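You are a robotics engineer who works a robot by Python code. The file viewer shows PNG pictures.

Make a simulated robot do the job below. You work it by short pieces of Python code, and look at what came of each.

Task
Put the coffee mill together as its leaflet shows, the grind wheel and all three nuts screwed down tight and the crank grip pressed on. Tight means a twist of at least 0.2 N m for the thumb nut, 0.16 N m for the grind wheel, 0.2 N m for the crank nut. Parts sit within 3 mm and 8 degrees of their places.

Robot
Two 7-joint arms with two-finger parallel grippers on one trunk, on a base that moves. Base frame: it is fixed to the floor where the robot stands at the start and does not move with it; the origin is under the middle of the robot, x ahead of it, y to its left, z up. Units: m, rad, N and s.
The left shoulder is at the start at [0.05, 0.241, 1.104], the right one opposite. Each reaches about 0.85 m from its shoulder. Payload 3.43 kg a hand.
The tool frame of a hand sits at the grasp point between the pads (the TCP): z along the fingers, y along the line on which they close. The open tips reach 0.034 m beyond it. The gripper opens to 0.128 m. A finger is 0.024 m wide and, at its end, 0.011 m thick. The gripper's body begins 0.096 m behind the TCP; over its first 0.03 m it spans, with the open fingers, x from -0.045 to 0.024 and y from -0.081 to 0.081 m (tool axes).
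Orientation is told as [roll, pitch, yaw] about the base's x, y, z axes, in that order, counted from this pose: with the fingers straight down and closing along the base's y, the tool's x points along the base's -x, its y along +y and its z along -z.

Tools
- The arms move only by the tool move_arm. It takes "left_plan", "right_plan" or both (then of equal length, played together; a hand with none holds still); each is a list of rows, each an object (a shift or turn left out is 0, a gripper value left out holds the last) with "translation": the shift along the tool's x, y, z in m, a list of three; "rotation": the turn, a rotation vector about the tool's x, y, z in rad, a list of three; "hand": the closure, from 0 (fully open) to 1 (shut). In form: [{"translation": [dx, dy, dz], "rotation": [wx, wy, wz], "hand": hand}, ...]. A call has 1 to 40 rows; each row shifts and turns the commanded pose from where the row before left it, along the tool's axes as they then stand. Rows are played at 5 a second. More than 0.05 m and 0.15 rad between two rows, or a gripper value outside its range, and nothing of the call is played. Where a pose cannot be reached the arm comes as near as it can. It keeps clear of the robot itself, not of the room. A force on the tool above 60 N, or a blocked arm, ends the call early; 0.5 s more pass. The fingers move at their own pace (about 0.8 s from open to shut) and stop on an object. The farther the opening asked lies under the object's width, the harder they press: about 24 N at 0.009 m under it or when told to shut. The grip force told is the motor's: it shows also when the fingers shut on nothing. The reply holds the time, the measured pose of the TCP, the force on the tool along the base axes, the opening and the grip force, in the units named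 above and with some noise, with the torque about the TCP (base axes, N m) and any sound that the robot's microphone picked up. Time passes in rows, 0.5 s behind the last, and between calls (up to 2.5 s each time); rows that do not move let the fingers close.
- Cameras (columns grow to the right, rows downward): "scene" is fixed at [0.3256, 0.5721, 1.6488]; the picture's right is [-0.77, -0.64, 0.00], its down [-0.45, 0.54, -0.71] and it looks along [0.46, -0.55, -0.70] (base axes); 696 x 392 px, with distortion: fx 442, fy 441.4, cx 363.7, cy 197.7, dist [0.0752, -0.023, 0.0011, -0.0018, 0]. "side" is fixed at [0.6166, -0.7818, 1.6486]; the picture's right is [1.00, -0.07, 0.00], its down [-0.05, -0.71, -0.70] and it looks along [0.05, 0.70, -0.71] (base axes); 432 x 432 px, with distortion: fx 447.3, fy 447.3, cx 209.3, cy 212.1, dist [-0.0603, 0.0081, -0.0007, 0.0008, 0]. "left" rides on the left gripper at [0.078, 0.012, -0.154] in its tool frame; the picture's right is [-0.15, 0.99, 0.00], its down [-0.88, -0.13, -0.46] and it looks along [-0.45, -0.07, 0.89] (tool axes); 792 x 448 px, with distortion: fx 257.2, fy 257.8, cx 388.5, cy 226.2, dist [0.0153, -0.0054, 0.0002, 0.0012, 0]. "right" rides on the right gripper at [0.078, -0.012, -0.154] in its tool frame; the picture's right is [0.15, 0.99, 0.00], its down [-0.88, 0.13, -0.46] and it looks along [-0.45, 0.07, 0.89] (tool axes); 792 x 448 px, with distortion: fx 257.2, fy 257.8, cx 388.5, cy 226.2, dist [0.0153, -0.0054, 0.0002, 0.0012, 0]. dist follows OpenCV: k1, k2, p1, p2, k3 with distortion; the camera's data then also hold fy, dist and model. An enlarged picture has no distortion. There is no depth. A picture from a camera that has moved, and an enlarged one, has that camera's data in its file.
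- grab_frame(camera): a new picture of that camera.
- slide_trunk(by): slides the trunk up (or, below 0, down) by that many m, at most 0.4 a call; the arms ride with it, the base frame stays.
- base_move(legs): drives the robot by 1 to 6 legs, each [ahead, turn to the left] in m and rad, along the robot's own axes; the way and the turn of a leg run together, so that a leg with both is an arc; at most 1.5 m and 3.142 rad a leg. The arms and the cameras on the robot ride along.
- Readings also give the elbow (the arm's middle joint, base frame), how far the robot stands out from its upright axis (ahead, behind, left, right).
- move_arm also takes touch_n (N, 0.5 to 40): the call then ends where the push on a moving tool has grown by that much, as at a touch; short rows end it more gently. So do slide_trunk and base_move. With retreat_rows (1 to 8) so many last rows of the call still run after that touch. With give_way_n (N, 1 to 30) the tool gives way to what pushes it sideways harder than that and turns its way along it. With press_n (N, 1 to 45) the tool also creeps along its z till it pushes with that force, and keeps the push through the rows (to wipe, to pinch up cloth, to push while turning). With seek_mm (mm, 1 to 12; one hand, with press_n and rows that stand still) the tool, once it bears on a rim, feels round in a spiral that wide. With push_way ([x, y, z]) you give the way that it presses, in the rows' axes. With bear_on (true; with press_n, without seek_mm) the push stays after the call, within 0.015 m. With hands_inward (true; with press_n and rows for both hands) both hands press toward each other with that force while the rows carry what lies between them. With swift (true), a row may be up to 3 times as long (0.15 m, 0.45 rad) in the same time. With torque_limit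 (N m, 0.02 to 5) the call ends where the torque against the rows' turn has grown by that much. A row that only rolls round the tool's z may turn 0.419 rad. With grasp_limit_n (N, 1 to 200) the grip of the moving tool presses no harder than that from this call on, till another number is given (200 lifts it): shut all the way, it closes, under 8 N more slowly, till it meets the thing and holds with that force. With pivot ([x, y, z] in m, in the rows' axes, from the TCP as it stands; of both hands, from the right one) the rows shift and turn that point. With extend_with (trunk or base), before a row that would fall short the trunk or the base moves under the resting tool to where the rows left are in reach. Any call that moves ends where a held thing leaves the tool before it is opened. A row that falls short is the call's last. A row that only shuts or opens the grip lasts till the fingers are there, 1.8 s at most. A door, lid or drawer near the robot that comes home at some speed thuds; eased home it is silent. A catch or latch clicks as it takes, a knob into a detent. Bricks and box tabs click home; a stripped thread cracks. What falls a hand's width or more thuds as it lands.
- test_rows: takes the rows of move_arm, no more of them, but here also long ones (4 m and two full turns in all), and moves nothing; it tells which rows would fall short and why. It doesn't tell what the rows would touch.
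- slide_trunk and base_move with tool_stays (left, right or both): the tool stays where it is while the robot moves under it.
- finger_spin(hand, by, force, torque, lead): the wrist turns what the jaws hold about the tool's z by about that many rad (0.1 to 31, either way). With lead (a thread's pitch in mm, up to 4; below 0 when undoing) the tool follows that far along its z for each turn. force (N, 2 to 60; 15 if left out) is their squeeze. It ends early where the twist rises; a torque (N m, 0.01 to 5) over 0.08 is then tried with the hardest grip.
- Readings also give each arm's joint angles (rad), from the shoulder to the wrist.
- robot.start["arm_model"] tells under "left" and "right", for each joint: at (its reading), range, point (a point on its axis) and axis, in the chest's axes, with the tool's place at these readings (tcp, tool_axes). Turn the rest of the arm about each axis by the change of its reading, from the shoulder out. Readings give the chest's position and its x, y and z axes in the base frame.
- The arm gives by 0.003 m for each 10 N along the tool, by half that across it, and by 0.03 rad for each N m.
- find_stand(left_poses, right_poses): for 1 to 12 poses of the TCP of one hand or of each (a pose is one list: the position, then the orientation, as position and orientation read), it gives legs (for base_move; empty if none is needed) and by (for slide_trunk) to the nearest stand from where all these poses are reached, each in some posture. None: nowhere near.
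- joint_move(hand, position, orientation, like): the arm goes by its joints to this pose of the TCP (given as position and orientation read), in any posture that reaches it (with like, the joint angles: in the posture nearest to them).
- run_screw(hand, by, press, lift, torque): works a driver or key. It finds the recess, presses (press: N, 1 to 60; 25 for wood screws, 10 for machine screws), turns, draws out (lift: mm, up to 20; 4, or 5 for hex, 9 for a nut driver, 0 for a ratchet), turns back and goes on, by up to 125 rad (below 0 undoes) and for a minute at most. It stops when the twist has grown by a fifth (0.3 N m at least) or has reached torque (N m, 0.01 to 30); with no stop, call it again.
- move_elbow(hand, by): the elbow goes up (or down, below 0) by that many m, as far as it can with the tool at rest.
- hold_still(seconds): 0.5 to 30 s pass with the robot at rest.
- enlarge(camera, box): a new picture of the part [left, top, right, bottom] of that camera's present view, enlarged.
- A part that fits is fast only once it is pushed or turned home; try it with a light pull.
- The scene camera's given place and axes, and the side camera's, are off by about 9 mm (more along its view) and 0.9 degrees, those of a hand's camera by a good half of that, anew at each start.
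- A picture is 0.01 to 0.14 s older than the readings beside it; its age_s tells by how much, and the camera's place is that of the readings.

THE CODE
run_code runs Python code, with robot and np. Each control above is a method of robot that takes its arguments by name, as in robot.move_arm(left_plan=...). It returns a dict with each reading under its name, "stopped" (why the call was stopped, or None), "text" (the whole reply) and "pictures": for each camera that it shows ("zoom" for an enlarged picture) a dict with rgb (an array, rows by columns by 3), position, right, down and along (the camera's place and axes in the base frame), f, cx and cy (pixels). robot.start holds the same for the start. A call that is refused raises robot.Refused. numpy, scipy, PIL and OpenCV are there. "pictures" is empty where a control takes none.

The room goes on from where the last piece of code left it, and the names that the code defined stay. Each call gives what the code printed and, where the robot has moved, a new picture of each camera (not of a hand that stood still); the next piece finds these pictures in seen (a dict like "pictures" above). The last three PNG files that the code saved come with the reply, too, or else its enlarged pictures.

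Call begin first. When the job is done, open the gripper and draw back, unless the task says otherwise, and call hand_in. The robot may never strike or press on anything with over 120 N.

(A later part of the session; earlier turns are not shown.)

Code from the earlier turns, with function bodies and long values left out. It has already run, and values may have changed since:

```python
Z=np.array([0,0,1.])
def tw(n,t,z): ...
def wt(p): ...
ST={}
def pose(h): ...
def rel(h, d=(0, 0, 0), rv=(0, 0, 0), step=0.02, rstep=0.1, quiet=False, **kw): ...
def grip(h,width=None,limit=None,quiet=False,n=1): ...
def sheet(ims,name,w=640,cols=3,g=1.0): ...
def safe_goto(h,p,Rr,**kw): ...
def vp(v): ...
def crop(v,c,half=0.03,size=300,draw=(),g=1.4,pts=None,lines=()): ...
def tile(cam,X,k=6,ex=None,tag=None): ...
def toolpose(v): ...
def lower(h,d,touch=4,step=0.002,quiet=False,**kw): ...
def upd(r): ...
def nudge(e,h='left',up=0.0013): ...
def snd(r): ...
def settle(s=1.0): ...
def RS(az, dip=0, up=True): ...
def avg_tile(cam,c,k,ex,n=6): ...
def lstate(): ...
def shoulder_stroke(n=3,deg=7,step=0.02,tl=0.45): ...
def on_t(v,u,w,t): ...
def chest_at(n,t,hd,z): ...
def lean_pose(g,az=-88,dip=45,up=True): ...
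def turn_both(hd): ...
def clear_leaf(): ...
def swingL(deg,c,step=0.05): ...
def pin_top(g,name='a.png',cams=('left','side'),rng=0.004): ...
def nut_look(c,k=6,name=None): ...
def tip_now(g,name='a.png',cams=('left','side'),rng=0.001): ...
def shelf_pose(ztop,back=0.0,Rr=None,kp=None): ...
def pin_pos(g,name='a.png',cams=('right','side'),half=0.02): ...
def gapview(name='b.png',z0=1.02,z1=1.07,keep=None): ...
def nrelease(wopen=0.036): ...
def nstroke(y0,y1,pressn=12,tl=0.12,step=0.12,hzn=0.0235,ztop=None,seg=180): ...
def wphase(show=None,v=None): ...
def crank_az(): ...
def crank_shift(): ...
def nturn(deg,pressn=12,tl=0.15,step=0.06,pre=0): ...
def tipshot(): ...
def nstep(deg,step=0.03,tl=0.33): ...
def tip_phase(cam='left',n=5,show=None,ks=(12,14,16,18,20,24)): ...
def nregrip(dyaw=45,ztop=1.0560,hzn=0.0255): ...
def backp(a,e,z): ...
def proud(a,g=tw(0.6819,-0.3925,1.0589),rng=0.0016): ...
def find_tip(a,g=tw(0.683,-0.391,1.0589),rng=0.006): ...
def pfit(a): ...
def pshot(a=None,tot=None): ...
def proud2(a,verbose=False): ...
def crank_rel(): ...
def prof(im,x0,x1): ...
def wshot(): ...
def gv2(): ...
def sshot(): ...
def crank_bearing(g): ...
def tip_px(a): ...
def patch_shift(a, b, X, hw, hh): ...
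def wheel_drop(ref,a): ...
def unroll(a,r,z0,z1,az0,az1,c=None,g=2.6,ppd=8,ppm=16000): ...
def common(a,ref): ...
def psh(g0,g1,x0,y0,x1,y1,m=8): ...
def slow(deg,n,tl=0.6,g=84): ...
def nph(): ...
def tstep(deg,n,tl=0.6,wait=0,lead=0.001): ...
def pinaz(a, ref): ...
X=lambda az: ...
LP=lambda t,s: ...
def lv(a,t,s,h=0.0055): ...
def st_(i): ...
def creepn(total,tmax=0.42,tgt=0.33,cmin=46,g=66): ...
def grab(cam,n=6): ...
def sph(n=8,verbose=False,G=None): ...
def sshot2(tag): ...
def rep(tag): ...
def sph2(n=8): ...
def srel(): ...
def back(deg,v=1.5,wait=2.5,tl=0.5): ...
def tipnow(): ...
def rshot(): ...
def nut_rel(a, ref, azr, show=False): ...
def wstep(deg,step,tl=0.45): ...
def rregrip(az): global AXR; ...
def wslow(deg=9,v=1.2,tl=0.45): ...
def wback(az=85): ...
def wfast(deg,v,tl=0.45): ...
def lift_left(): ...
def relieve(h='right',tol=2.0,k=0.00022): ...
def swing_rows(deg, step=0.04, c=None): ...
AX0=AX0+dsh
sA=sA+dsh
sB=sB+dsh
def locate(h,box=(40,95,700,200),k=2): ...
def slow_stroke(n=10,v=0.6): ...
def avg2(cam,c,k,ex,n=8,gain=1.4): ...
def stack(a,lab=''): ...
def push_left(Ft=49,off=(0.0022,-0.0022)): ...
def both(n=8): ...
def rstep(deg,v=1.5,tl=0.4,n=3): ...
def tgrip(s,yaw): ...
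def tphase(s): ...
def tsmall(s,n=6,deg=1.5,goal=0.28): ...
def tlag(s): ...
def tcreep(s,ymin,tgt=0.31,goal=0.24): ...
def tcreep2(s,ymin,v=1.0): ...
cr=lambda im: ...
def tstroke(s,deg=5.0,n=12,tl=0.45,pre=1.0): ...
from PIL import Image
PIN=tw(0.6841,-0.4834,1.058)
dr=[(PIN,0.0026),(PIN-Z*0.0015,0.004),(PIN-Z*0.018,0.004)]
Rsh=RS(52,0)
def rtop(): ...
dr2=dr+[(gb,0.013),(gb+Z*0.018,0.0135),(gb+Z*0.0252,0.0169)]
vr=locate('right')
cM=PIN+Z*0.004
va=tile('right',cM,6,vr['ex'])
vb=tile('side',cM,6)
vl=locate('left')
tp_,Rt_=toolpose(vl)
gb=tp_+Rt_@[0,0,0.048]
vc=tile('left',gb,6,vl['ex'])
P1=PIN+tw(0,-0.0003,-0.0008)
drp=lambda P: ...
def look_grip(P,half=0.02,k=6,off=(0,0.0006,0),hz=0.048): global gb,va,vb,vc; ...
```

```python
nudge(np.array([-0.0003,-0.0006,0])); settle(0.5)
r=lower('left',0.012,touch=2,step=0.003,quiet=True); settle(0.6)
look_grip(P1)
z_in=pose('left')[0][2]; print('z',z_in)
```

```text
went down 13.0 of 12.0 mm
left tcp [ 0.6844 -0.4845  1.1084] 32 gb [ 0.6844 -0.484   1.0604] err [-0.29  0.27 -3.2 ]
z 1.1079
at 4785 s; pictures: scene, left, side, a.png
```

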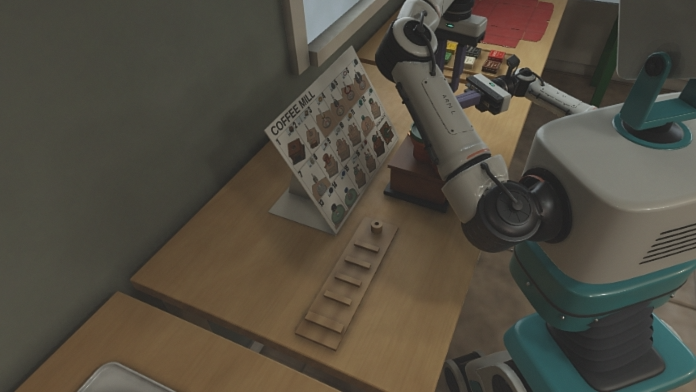

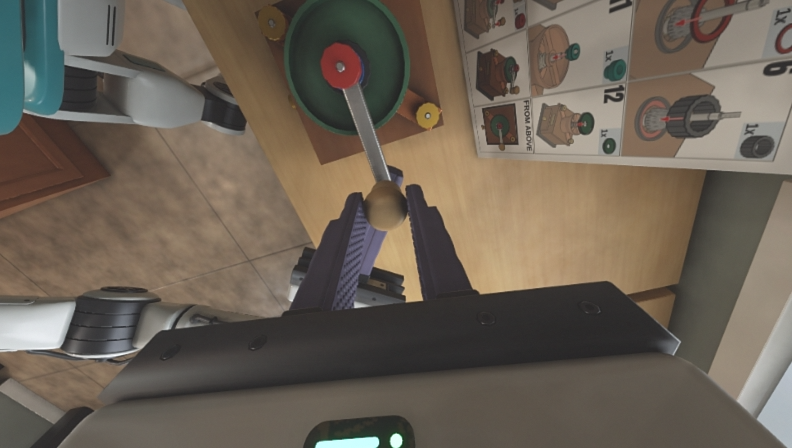

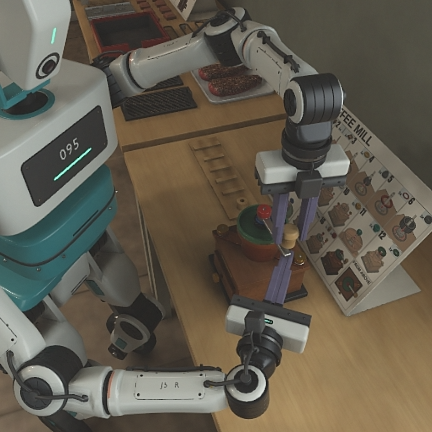

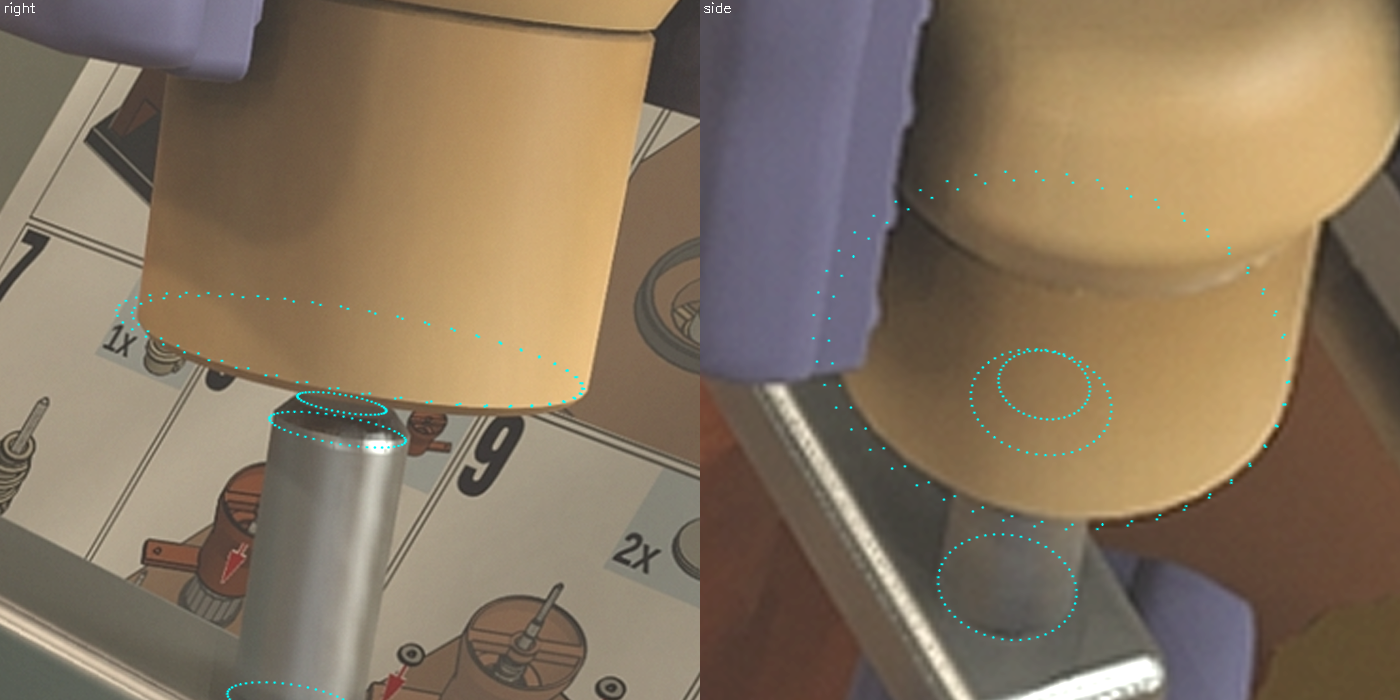

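```python
nudge(np.array([-0.0005,0.0004,0])); settle(0.5)
z_in=pose('left')[0][2]
r=lower('left',0.012,touch=3,step=0.001,quiet=True); print(r['stopped'],snd(r)); settle(0.6); print(ST['left_mean force'],ST['right_mean force'])
look_grip(P1,half=0.028,k=4)
```

```text
went down 12.9 of 12.0 mm
None []
[-0.47, 0.0, -0.05] [-0.08, -0.1, -0.01]
left tcp [ 0.6834 -0.484   1.0967] 32 gb [ 0.6835 -0.4835  1.0487] err [ 0.61 -0.19  8.52]
at 4791 s; pictures: scene, left, side, a.png
```

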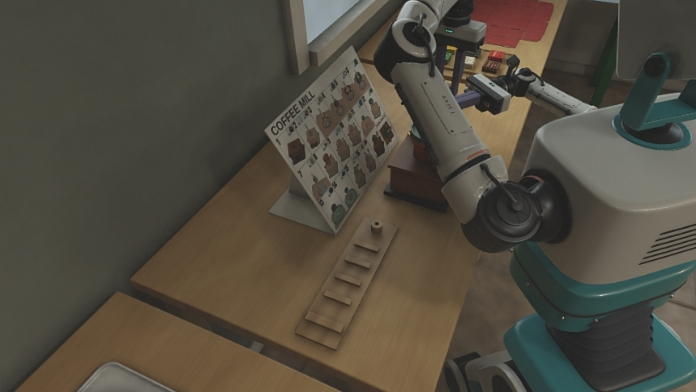

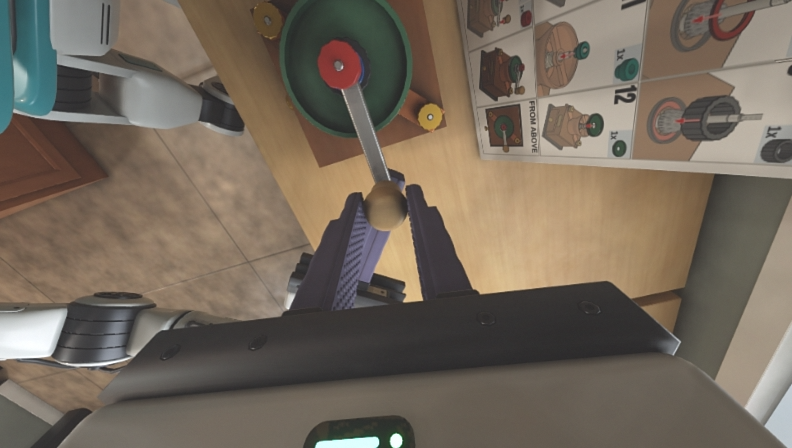

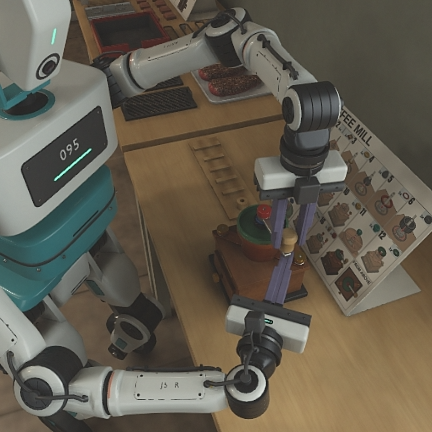

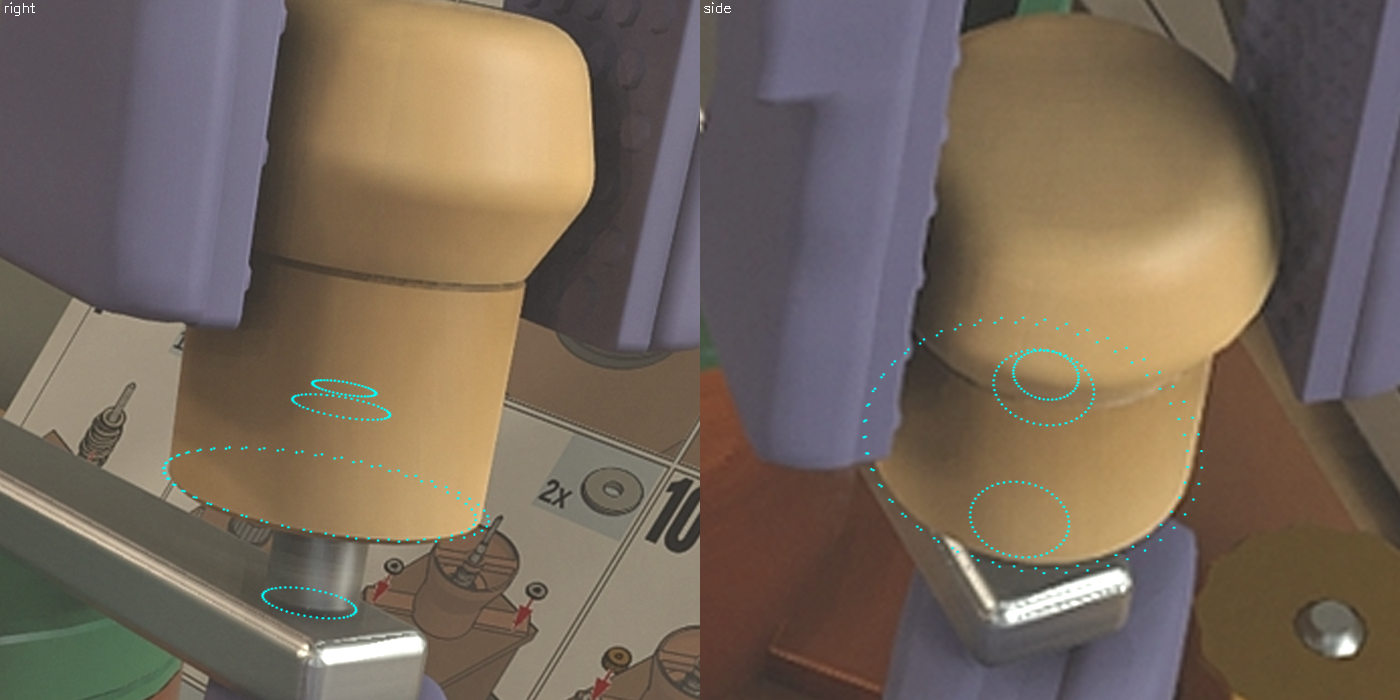

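```python
grip('left',None,limit=200,n=2,quiet=True); print(ST['left_width'],ST['left_mean force'])
r=lower('left',0.011,touch=3,step=0.001,quiet=True); print(r['stopped'],snd(r)); settle(0.6); print(ST['left_mean force'],ST['right_mean force'],wt(pose('left')[0]),wt(pose('right')[0]))
look_grip(P1-Z*0.008,half=0.028,k=4)
```

```text
0.032 [-0.14, -0.08, -0.48]
   went down 7.4 of 11.0 mm
stopped in row 11 (left hand): the force on the tool changed by as much as was asked; the commanded pose now lies on the row's line, as far along as the tool got ['heard: snap', "stopped in row 11 (left hand): the force on the tool changed by as much as was asked; the commanded pose now lies on the row's line, as far "]
[-0.28, -0.95, 1.0] [0.2, -0.16, 0.15] [ 0.6821 -0.4851  1.0884] [ 0.6725 -0.5025  1.0174]
left tcp [ 0.683  -0.4847  1.088 ] 32 gb [ 0.683  -0.4842  1.04  ] err [1.13 0.47 9.15]
at 4795 s; pictures: scene, left, side, a.png
```

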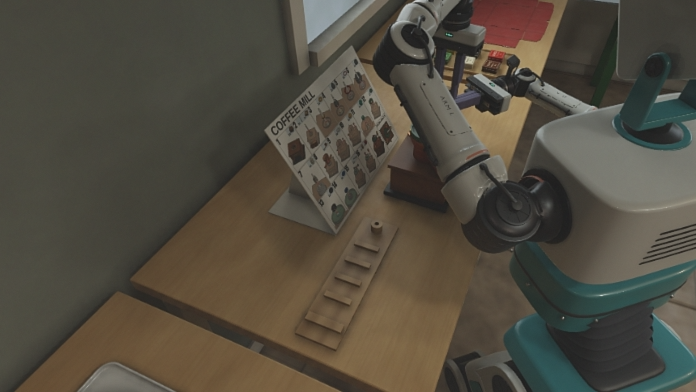

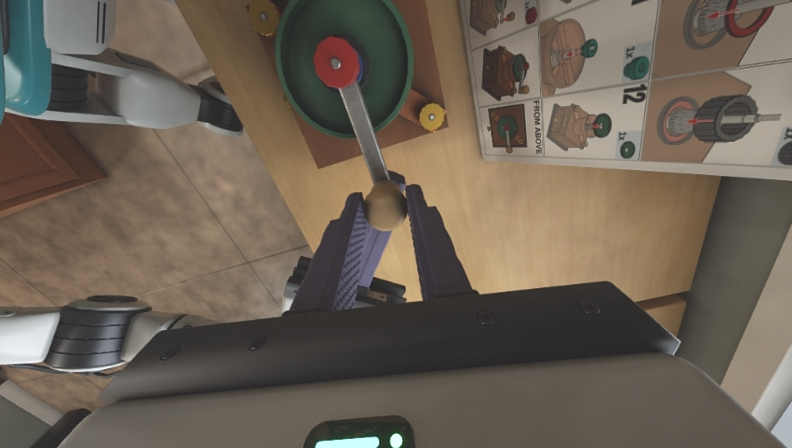

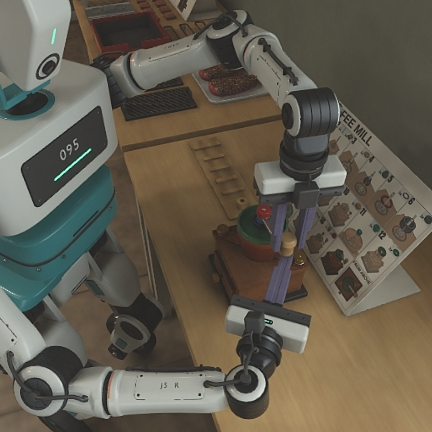

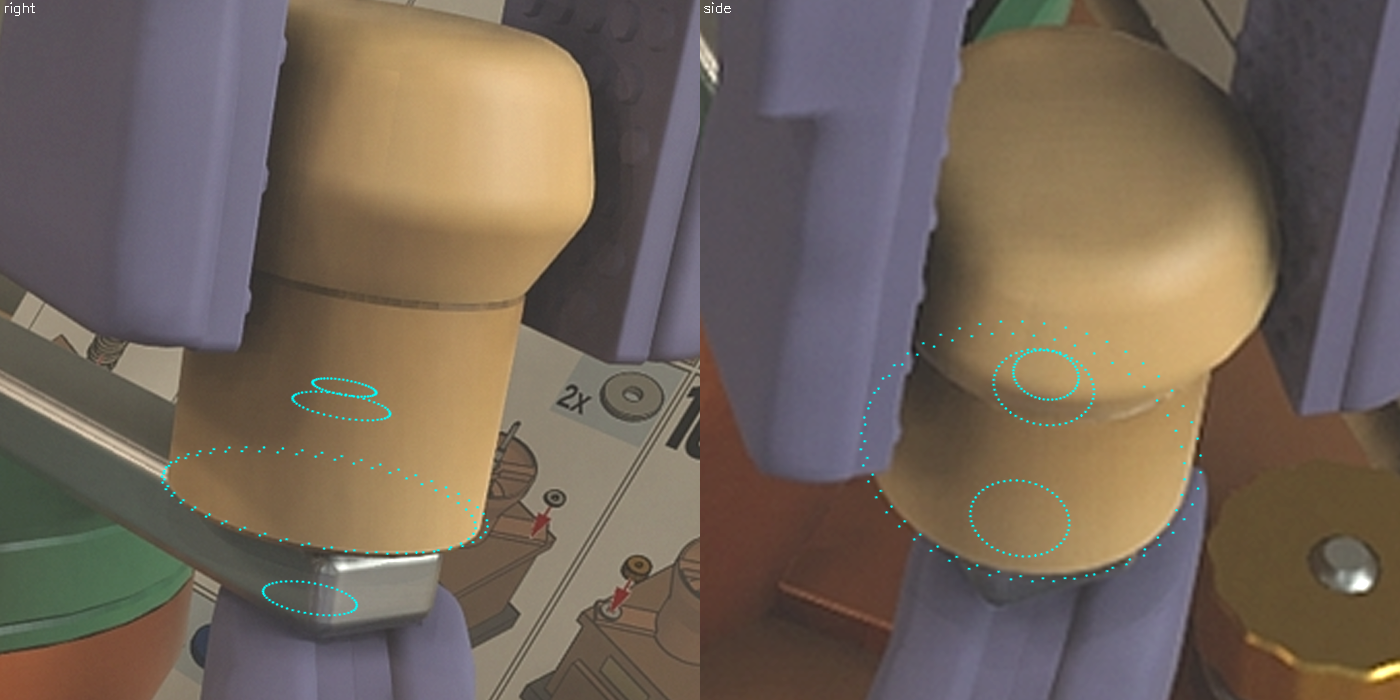

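```python
def fz(): 
    settle(0.6); print('L',ST['left_mean force'],np.round(wt(pose('left')[0]),4),'R',ST['right_mean force'],np.round(wt(pose('right')[0]),4),'w',ST['left_width'])
Rl=pose('left')[1]; Rr_=pose('right')[1]
for i in range(5):
    r=upd(robot.move_arm(left_plan=[{'translation':(Rl.T@(-Z*0.0007)).tolist()}]*3,right_plan=[{'translation':(Rr_.T@(Z*0.0002)).tolist()}]*3)); print([s[:60] for s in snd(r) if 'joints allow' not in s]); fz()
    if ST['left_mean force'][2]>14: break
look_grip(P1-Z*0.008,half=0.028,k=4)
```

```text
[]
L [0.77, -1.72, 3.14] [ 0.682  -0.4849  1.0879] R [0.11, 0.19, -0.37] [ 0.6724 -0.5025  1.0172] w 0.032
[]
L [0.63, -1.71, 7.67] [ 0.6827 -0.4845  1.0878] R [-0.6, -0.2, -4.28] [ 0.6715 -0.5031  1.0174] w 0.032
[]
L [-0.41, -2.17, 12.05] [ 0.6829 -0.4842  1.0878] R [0.78, 0.29, -8.19] [ 0.6715 -0.503   1.0176] w 0.032
[]
L [-0.04, -0.98, 15.95] [ 0.6839 -0.4842  1.0874] R [-0.07, -0.71, -12.32] [ 0.672  -0.5029  1.0177] w 0.032
left tcp [ 0.6836 -0.4845  1.0871] 32 gb [ 0.6836 -0.4844  1.0391] err [ 0.47  0.67 10.07]
at 4801 s; pictures: scene, right, side, a.png
```

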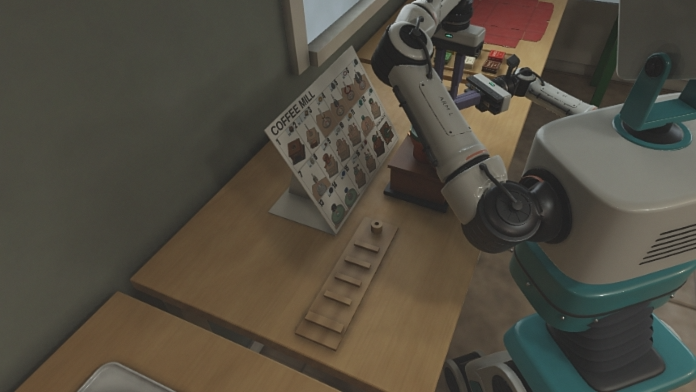

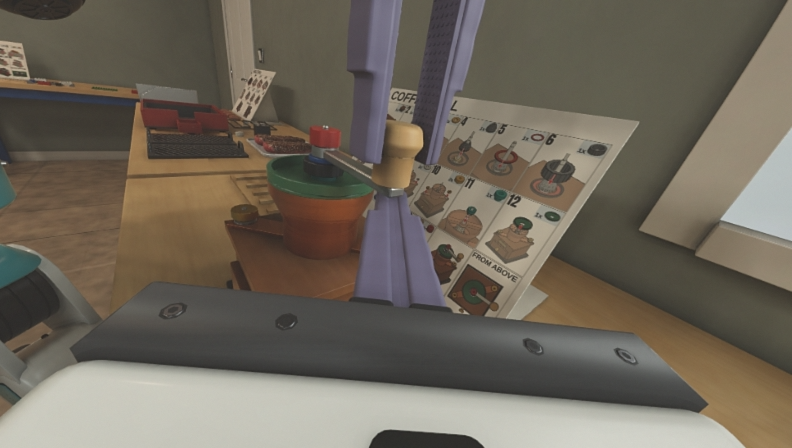

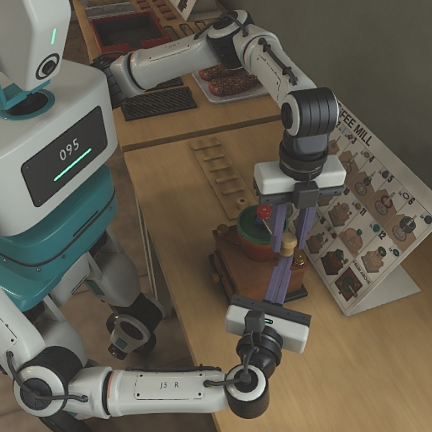

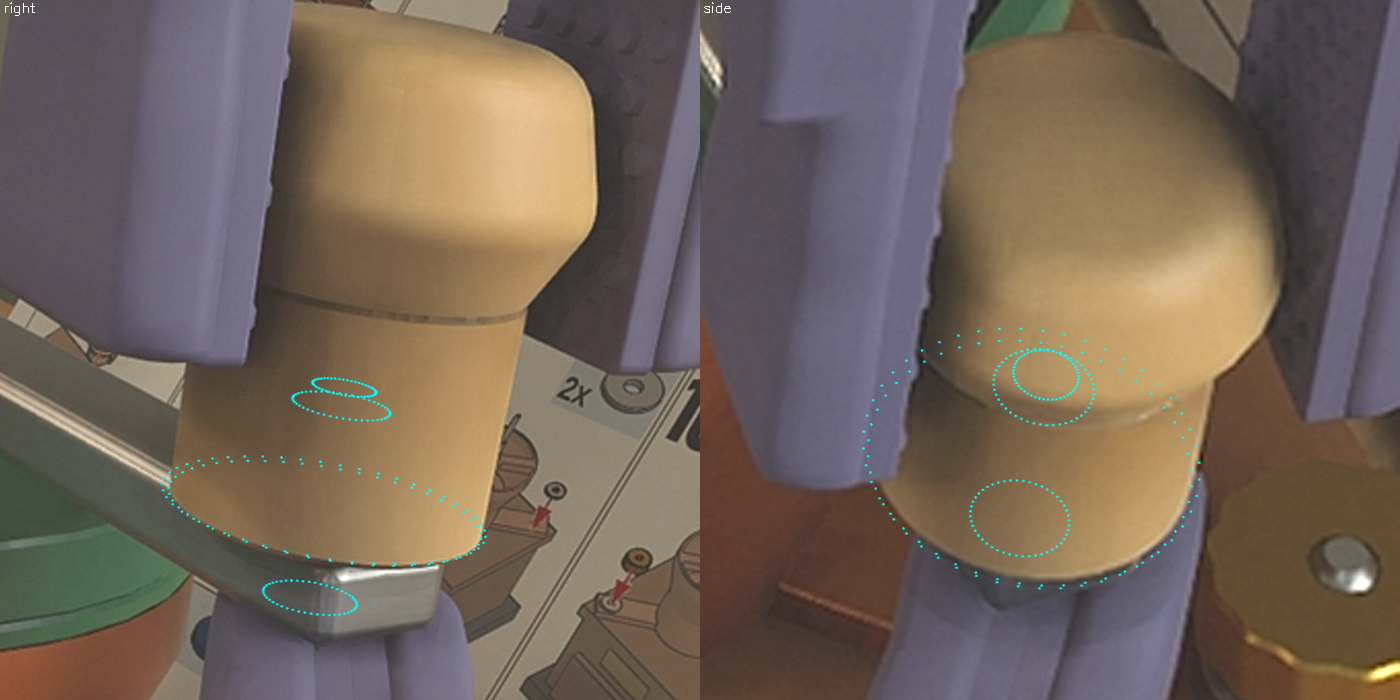

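```python
Rl=pose('left')[1]; Rr_=pose('right')[1]
r=upd(robot.move_arm(left_plan=[{'translation':(Rl.T@(Z*0.0009)).tolist()}]*10,right_plan=[{'translation':(Rr_.T@(-Z*0.0003)).tolist()}]*10)); fz()
for i in range(6):
    r=upd(robot.move_arm(left_plan=[{'translation':(Rl.T@(Z*0.0006)).tolist()}]*3)); print([s[:60] for s in snd(r) if 'joints allow' not in s]); fz()
    if ST['left_mean force'][2]<-2.5: break
look_grip(P1-Z*0.008,half=0.028,k=4)
```

```text
L [0.02, -0.01, -0.5] [ 0.6842 -0.4838  1.0881] R [-0.06, -0.22, 0.35] [ 0.6734 -0.5027  1.0174] w 0.032
[]
L [-0.74, 1.37, -3.29] [ 0.684  -0.4832  1.0896] R [0.42, 0.08, -0.14] [ 0.6735 -0.5027  1.0174] w 0.032
left tcp [ 0.6835 -0.4834  1.0889] 34 gb [ 0.6836 -0.4829  1.0409] err [ 0.5  -0.84  8.28]
at 4806 s; pictures: scene, right, side, a.png
```

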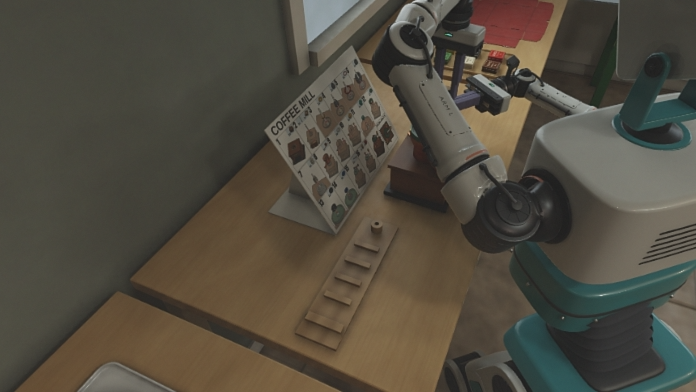

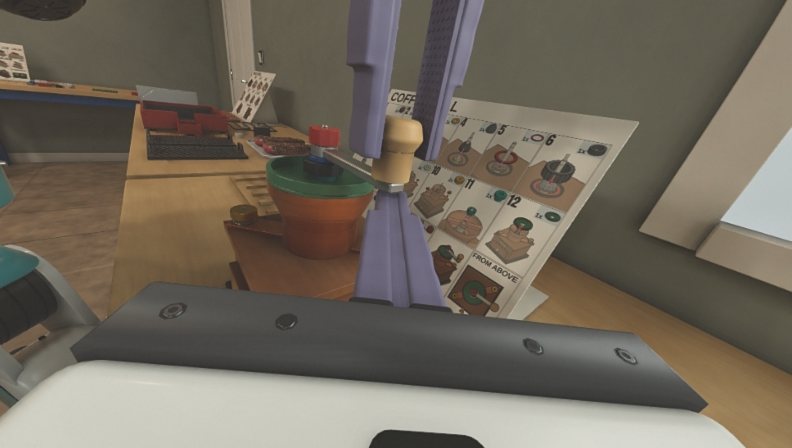

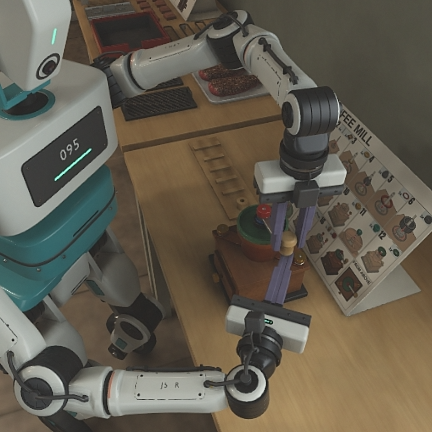

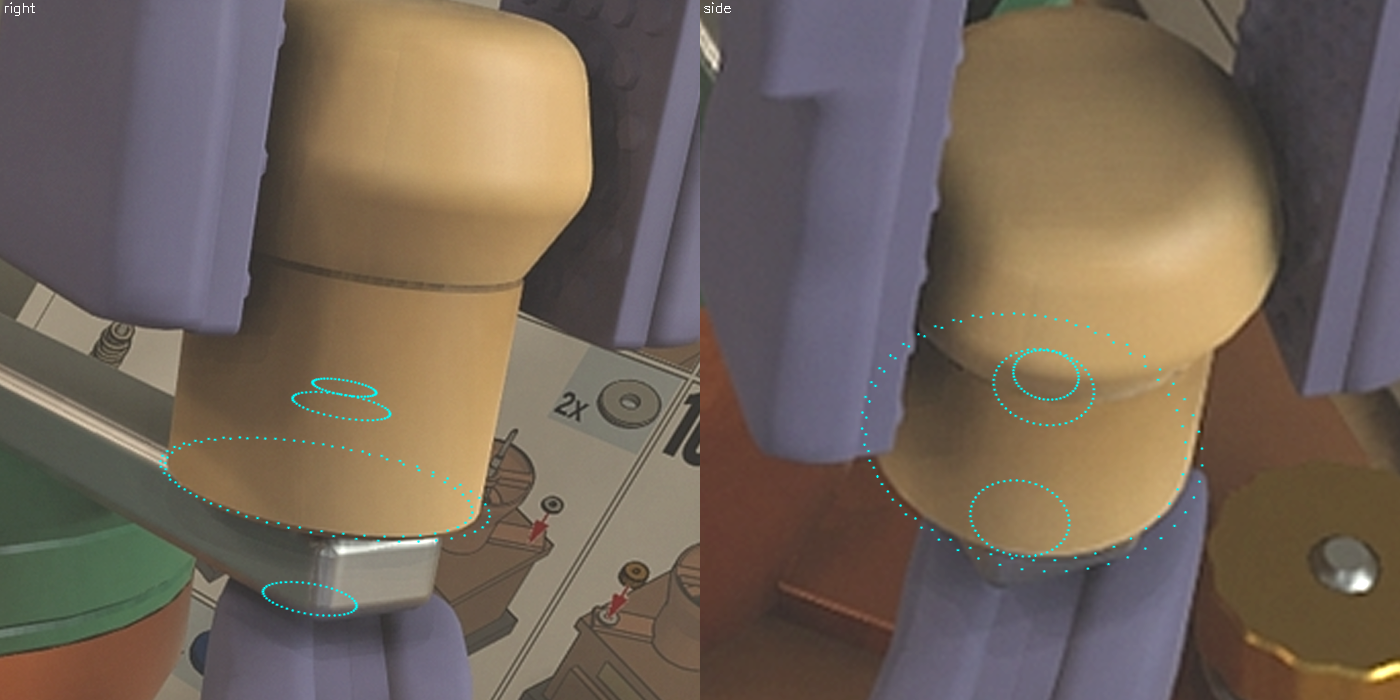

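```python
Rl=pose('left')[1]
r=upd(robot.move_arm(left_plan=[{'translation':(Rl.T@(-Z*0.0007)).tolist()}]*3)); fz()
grip('left',0.056,n=3,quiet=True); settle(0.5); print(ST['left_width'])
r=rel('left',(0,0,0.055),step=0.008,quiet=True); print(r['stopped'])
r=rel('right',(0,0,-0.005),step=0.0007,quiet=True); r=rel('right',(0,0,-0.008),step=0.002,quiet=True); settle(0.6)
r=rel('right',tuple(-wt(Rsh[:,2])*0.07),step=0.01,quiet=True); settle(0.8); fz()
vr=locate('right'); cM=tw(0.684,-0.43,1.04)
va=tile('right',cM,2.5,vr['ex']); vb=tile('side',cM-Z*0.03,3)
Image.fromarray(va['rgb']).save('a.png'); Image.fromarray(vb['rgb']).resize((800,800),Image.LANCZOS).save('b.png')
```

```text
L [0.08, -0.9, 1.52] [ 0.6838 -0.4836  1.0891] R [0.01, 0.16, -0.28] [ 0.6732 -0.5027  1.0174] w 0.032
0.0557
None
L [-0.15, 0.04, 0.19] [ 0.6836 -0.4836  1.143 ] R [-0.12, -0.12, 0.24] [ 0.6294 -0.5574  1.0048] w 0.0557
at 4821 s; pictures: scene, right, left, side, a.png, b.png
```

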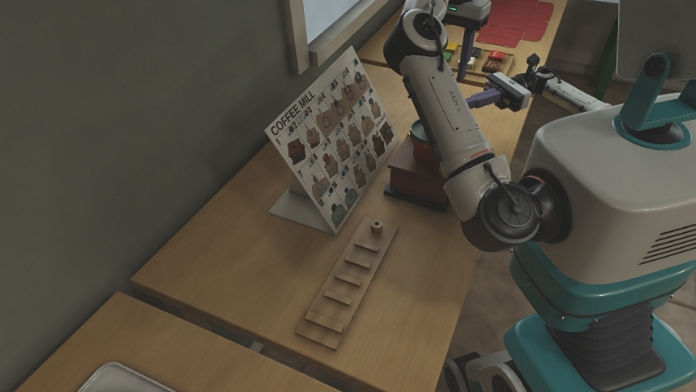

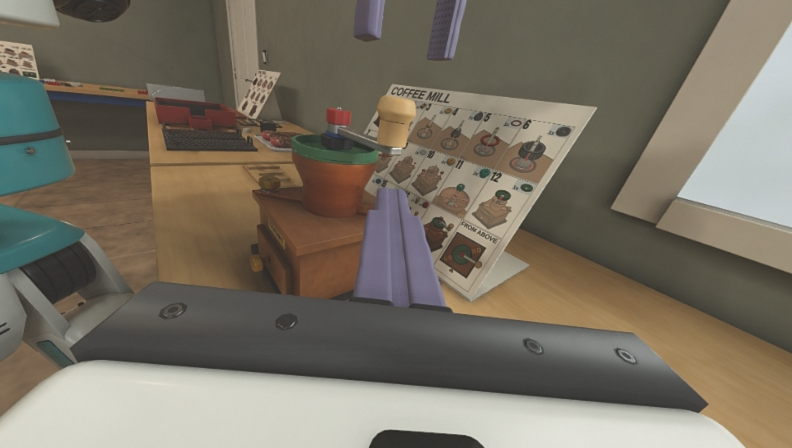

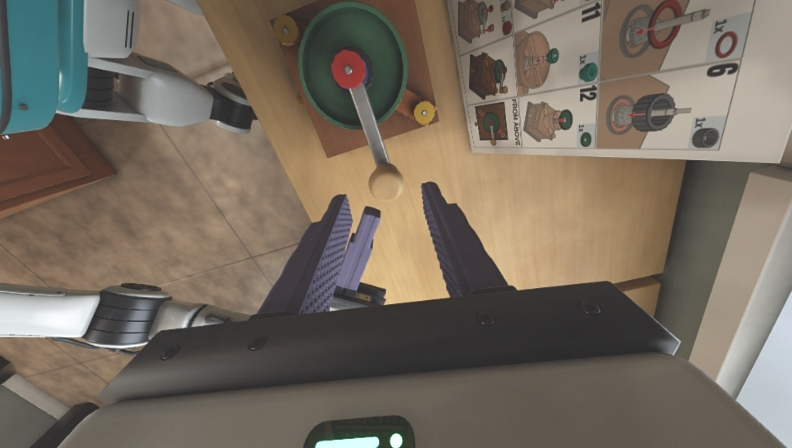

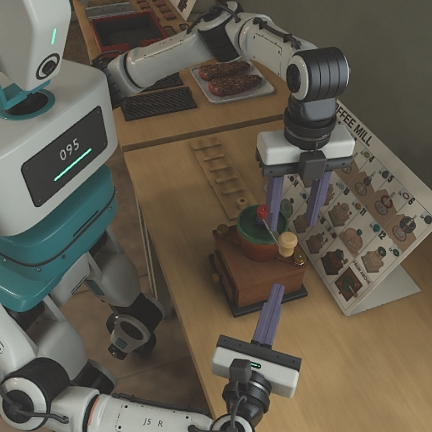

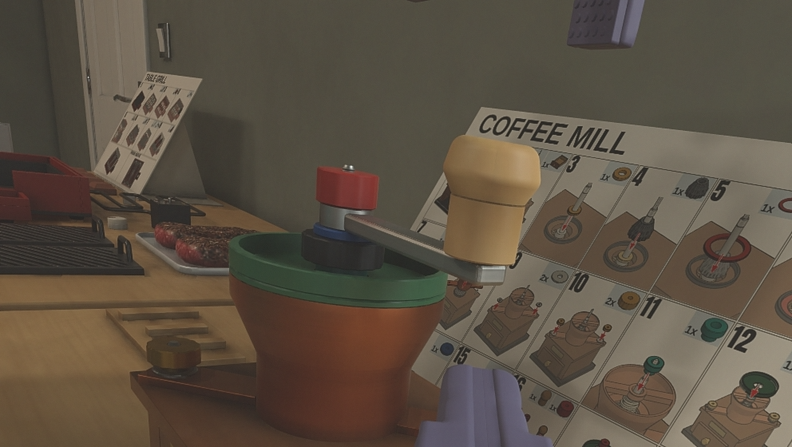

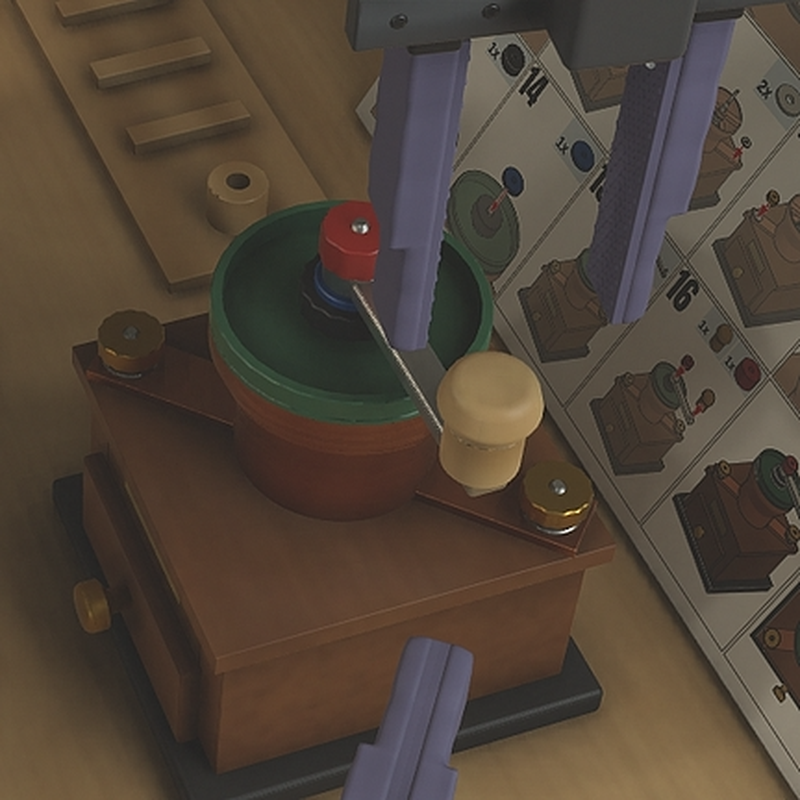

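```python
safe_goto('right',tw(0.56,-0.60,0.93),RS(55,0),quiet=True); settle(0.8)
vr=locate('right'); print(vr['n'])
ims=[]
for c,hf in [(sA-Z*0.01,0.025),(sB-Z*0.01,0.025),(np.r_[AX0[:2],1.03],0.045),(tw(0.62,-0.388,0.89),0.07),(tw(0.684,-0.486,1.05),0.035),(np.r_[AX0[:2],0.97],0.07)]:
    u=tile('right',c,6 if hf<0.05 else 3.5,vr['ex']); ims.append(crop(u,c,hf,520,g=1.7))
sheet(ims[:3],'a.png',w=520); sheet(ims[3:],'b.png',w=520)
```

```text
109
at 4823 s; pictures: scene, right, side, a.png, b.png
```

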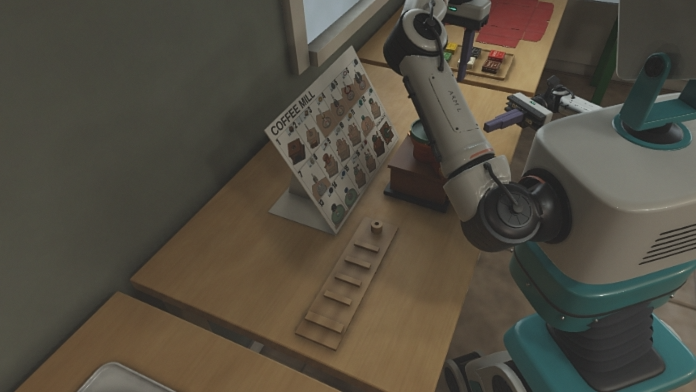

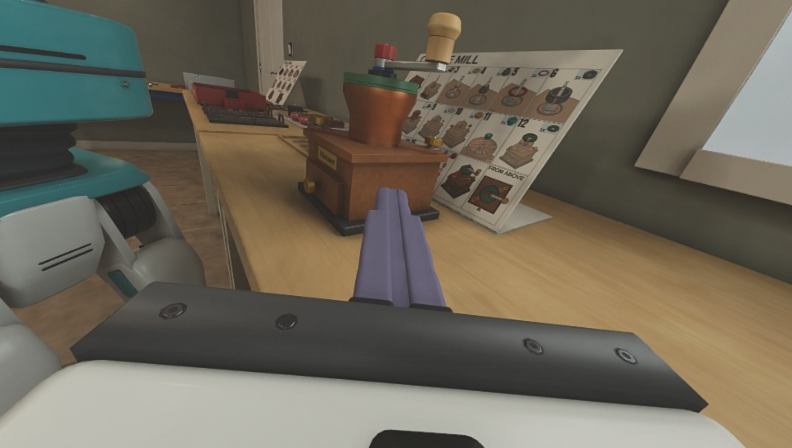

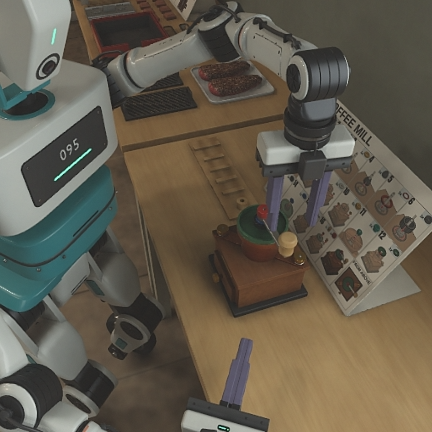

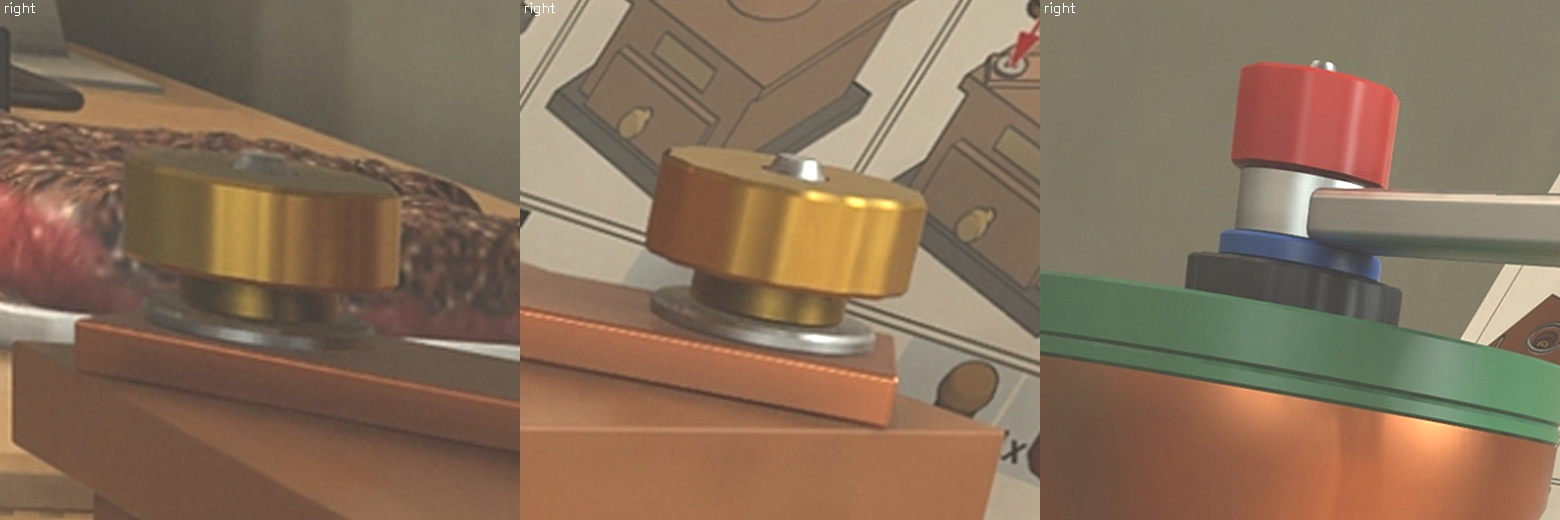

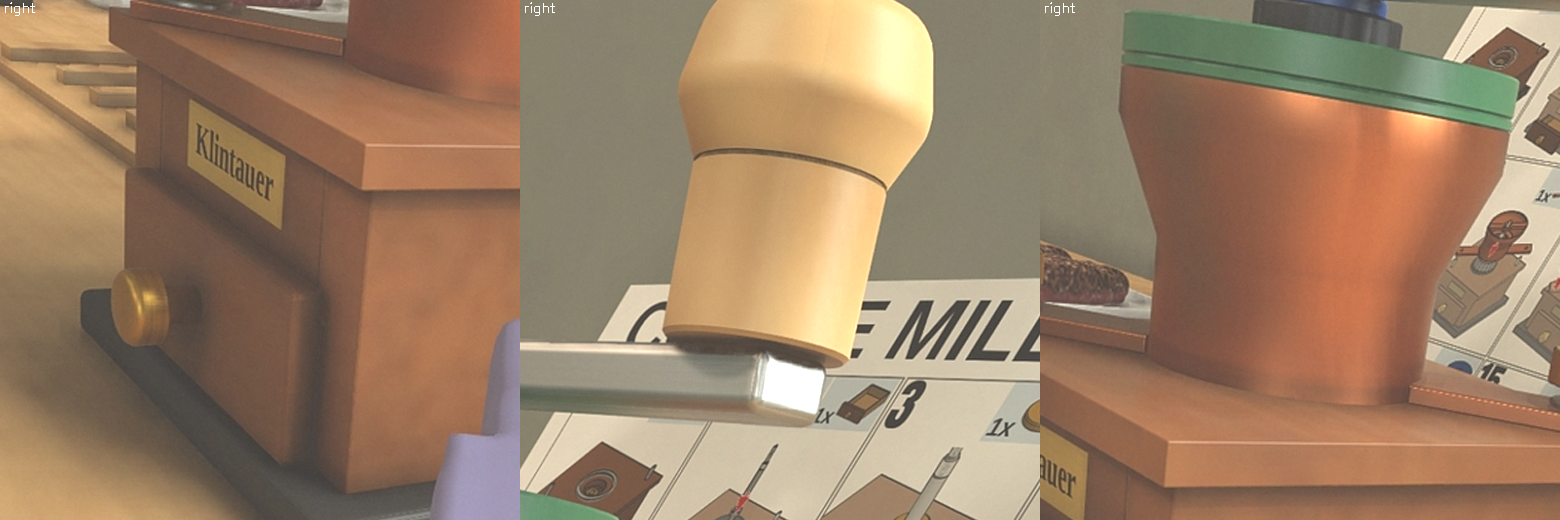

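```python
safe_goto('right',tw(0.665,-0.575,0.925),RS(50,0),quiet=True); settle(0.8)
vr=locate('right'); print(vr['n'])
c=tw(0.615,-0.43,0.875)
u=avg_tile('right',c,6,vr['ex']); print('cam',wt(vp(u)[0]))
u2=tile('side',tw(0.615,-0.40,0.885),6)
sheet([crop(u,c,0.035,750,g=2.0),crop(u2,tw(0.615,-0.40,0.885),0.06,750,g=2.2)],'a.png',w=750)
```

```text
Traceback (most recent call last):
  File "code382", line 1, in <module>
    safe_goto('right',tw(0.665,-0.575,0.925),RS(50,0),quiet=True); settle(0.8)
    ~~~~~~~~~^^^^^^^^^^^^^^^^^^^^^^^^^^^^^^^^^^^^^^^^^^^^^^^^^^^^
  File "code14", line 52, in safe_goto
    if 'every row is in reach' not in t: raise Abort(t)
                                         ^^^^^^^^^^^^^^
Abort: right hand would fall short: row 2 (row 2: the arm is stretched; short by 0.025 m and 0.017 rad; the last pose is in reach with the trunk moved by -0.05 m; with extend_with the robot looks for a place from which the rows are in reach)
at 4823 s; pictures: scene, side
```

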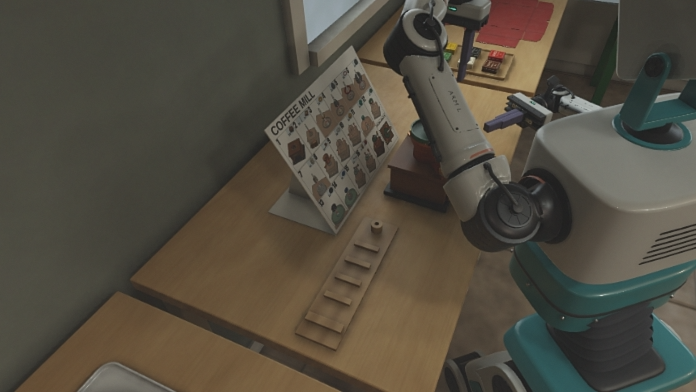

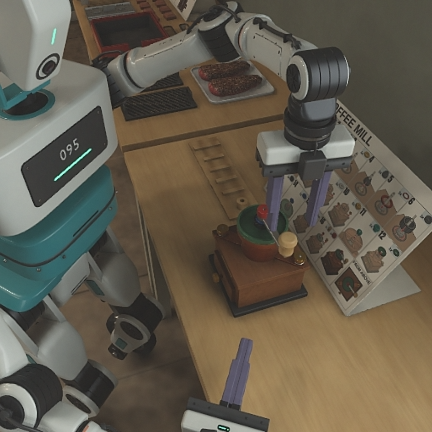

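```python
safe_goto('right',tw(0.668,-0.575,0.935),RS(45,25),quiet=True); settle(0.8)
vr=locate('right'); print(vr['n'])
c=tw(0.615,-0.43,0.878)
u=avg_tile('right',c,6,vr['ex']); print('cam',wt(vp(u)[0]))
u2=tile('side',tw(0.615,-0.40,0.885),6)
sheet([crop(u,c,0.04,750,g=2.0),crop(u2,tw(0.615,-0.40,0.885),0.06,750,g=2.2)],'a.png',w=750)
```

```text
28
cam [ 0.5858 -0.6393  1.0637]
at 4826 s; pictures: scene, right, side, a.png
```

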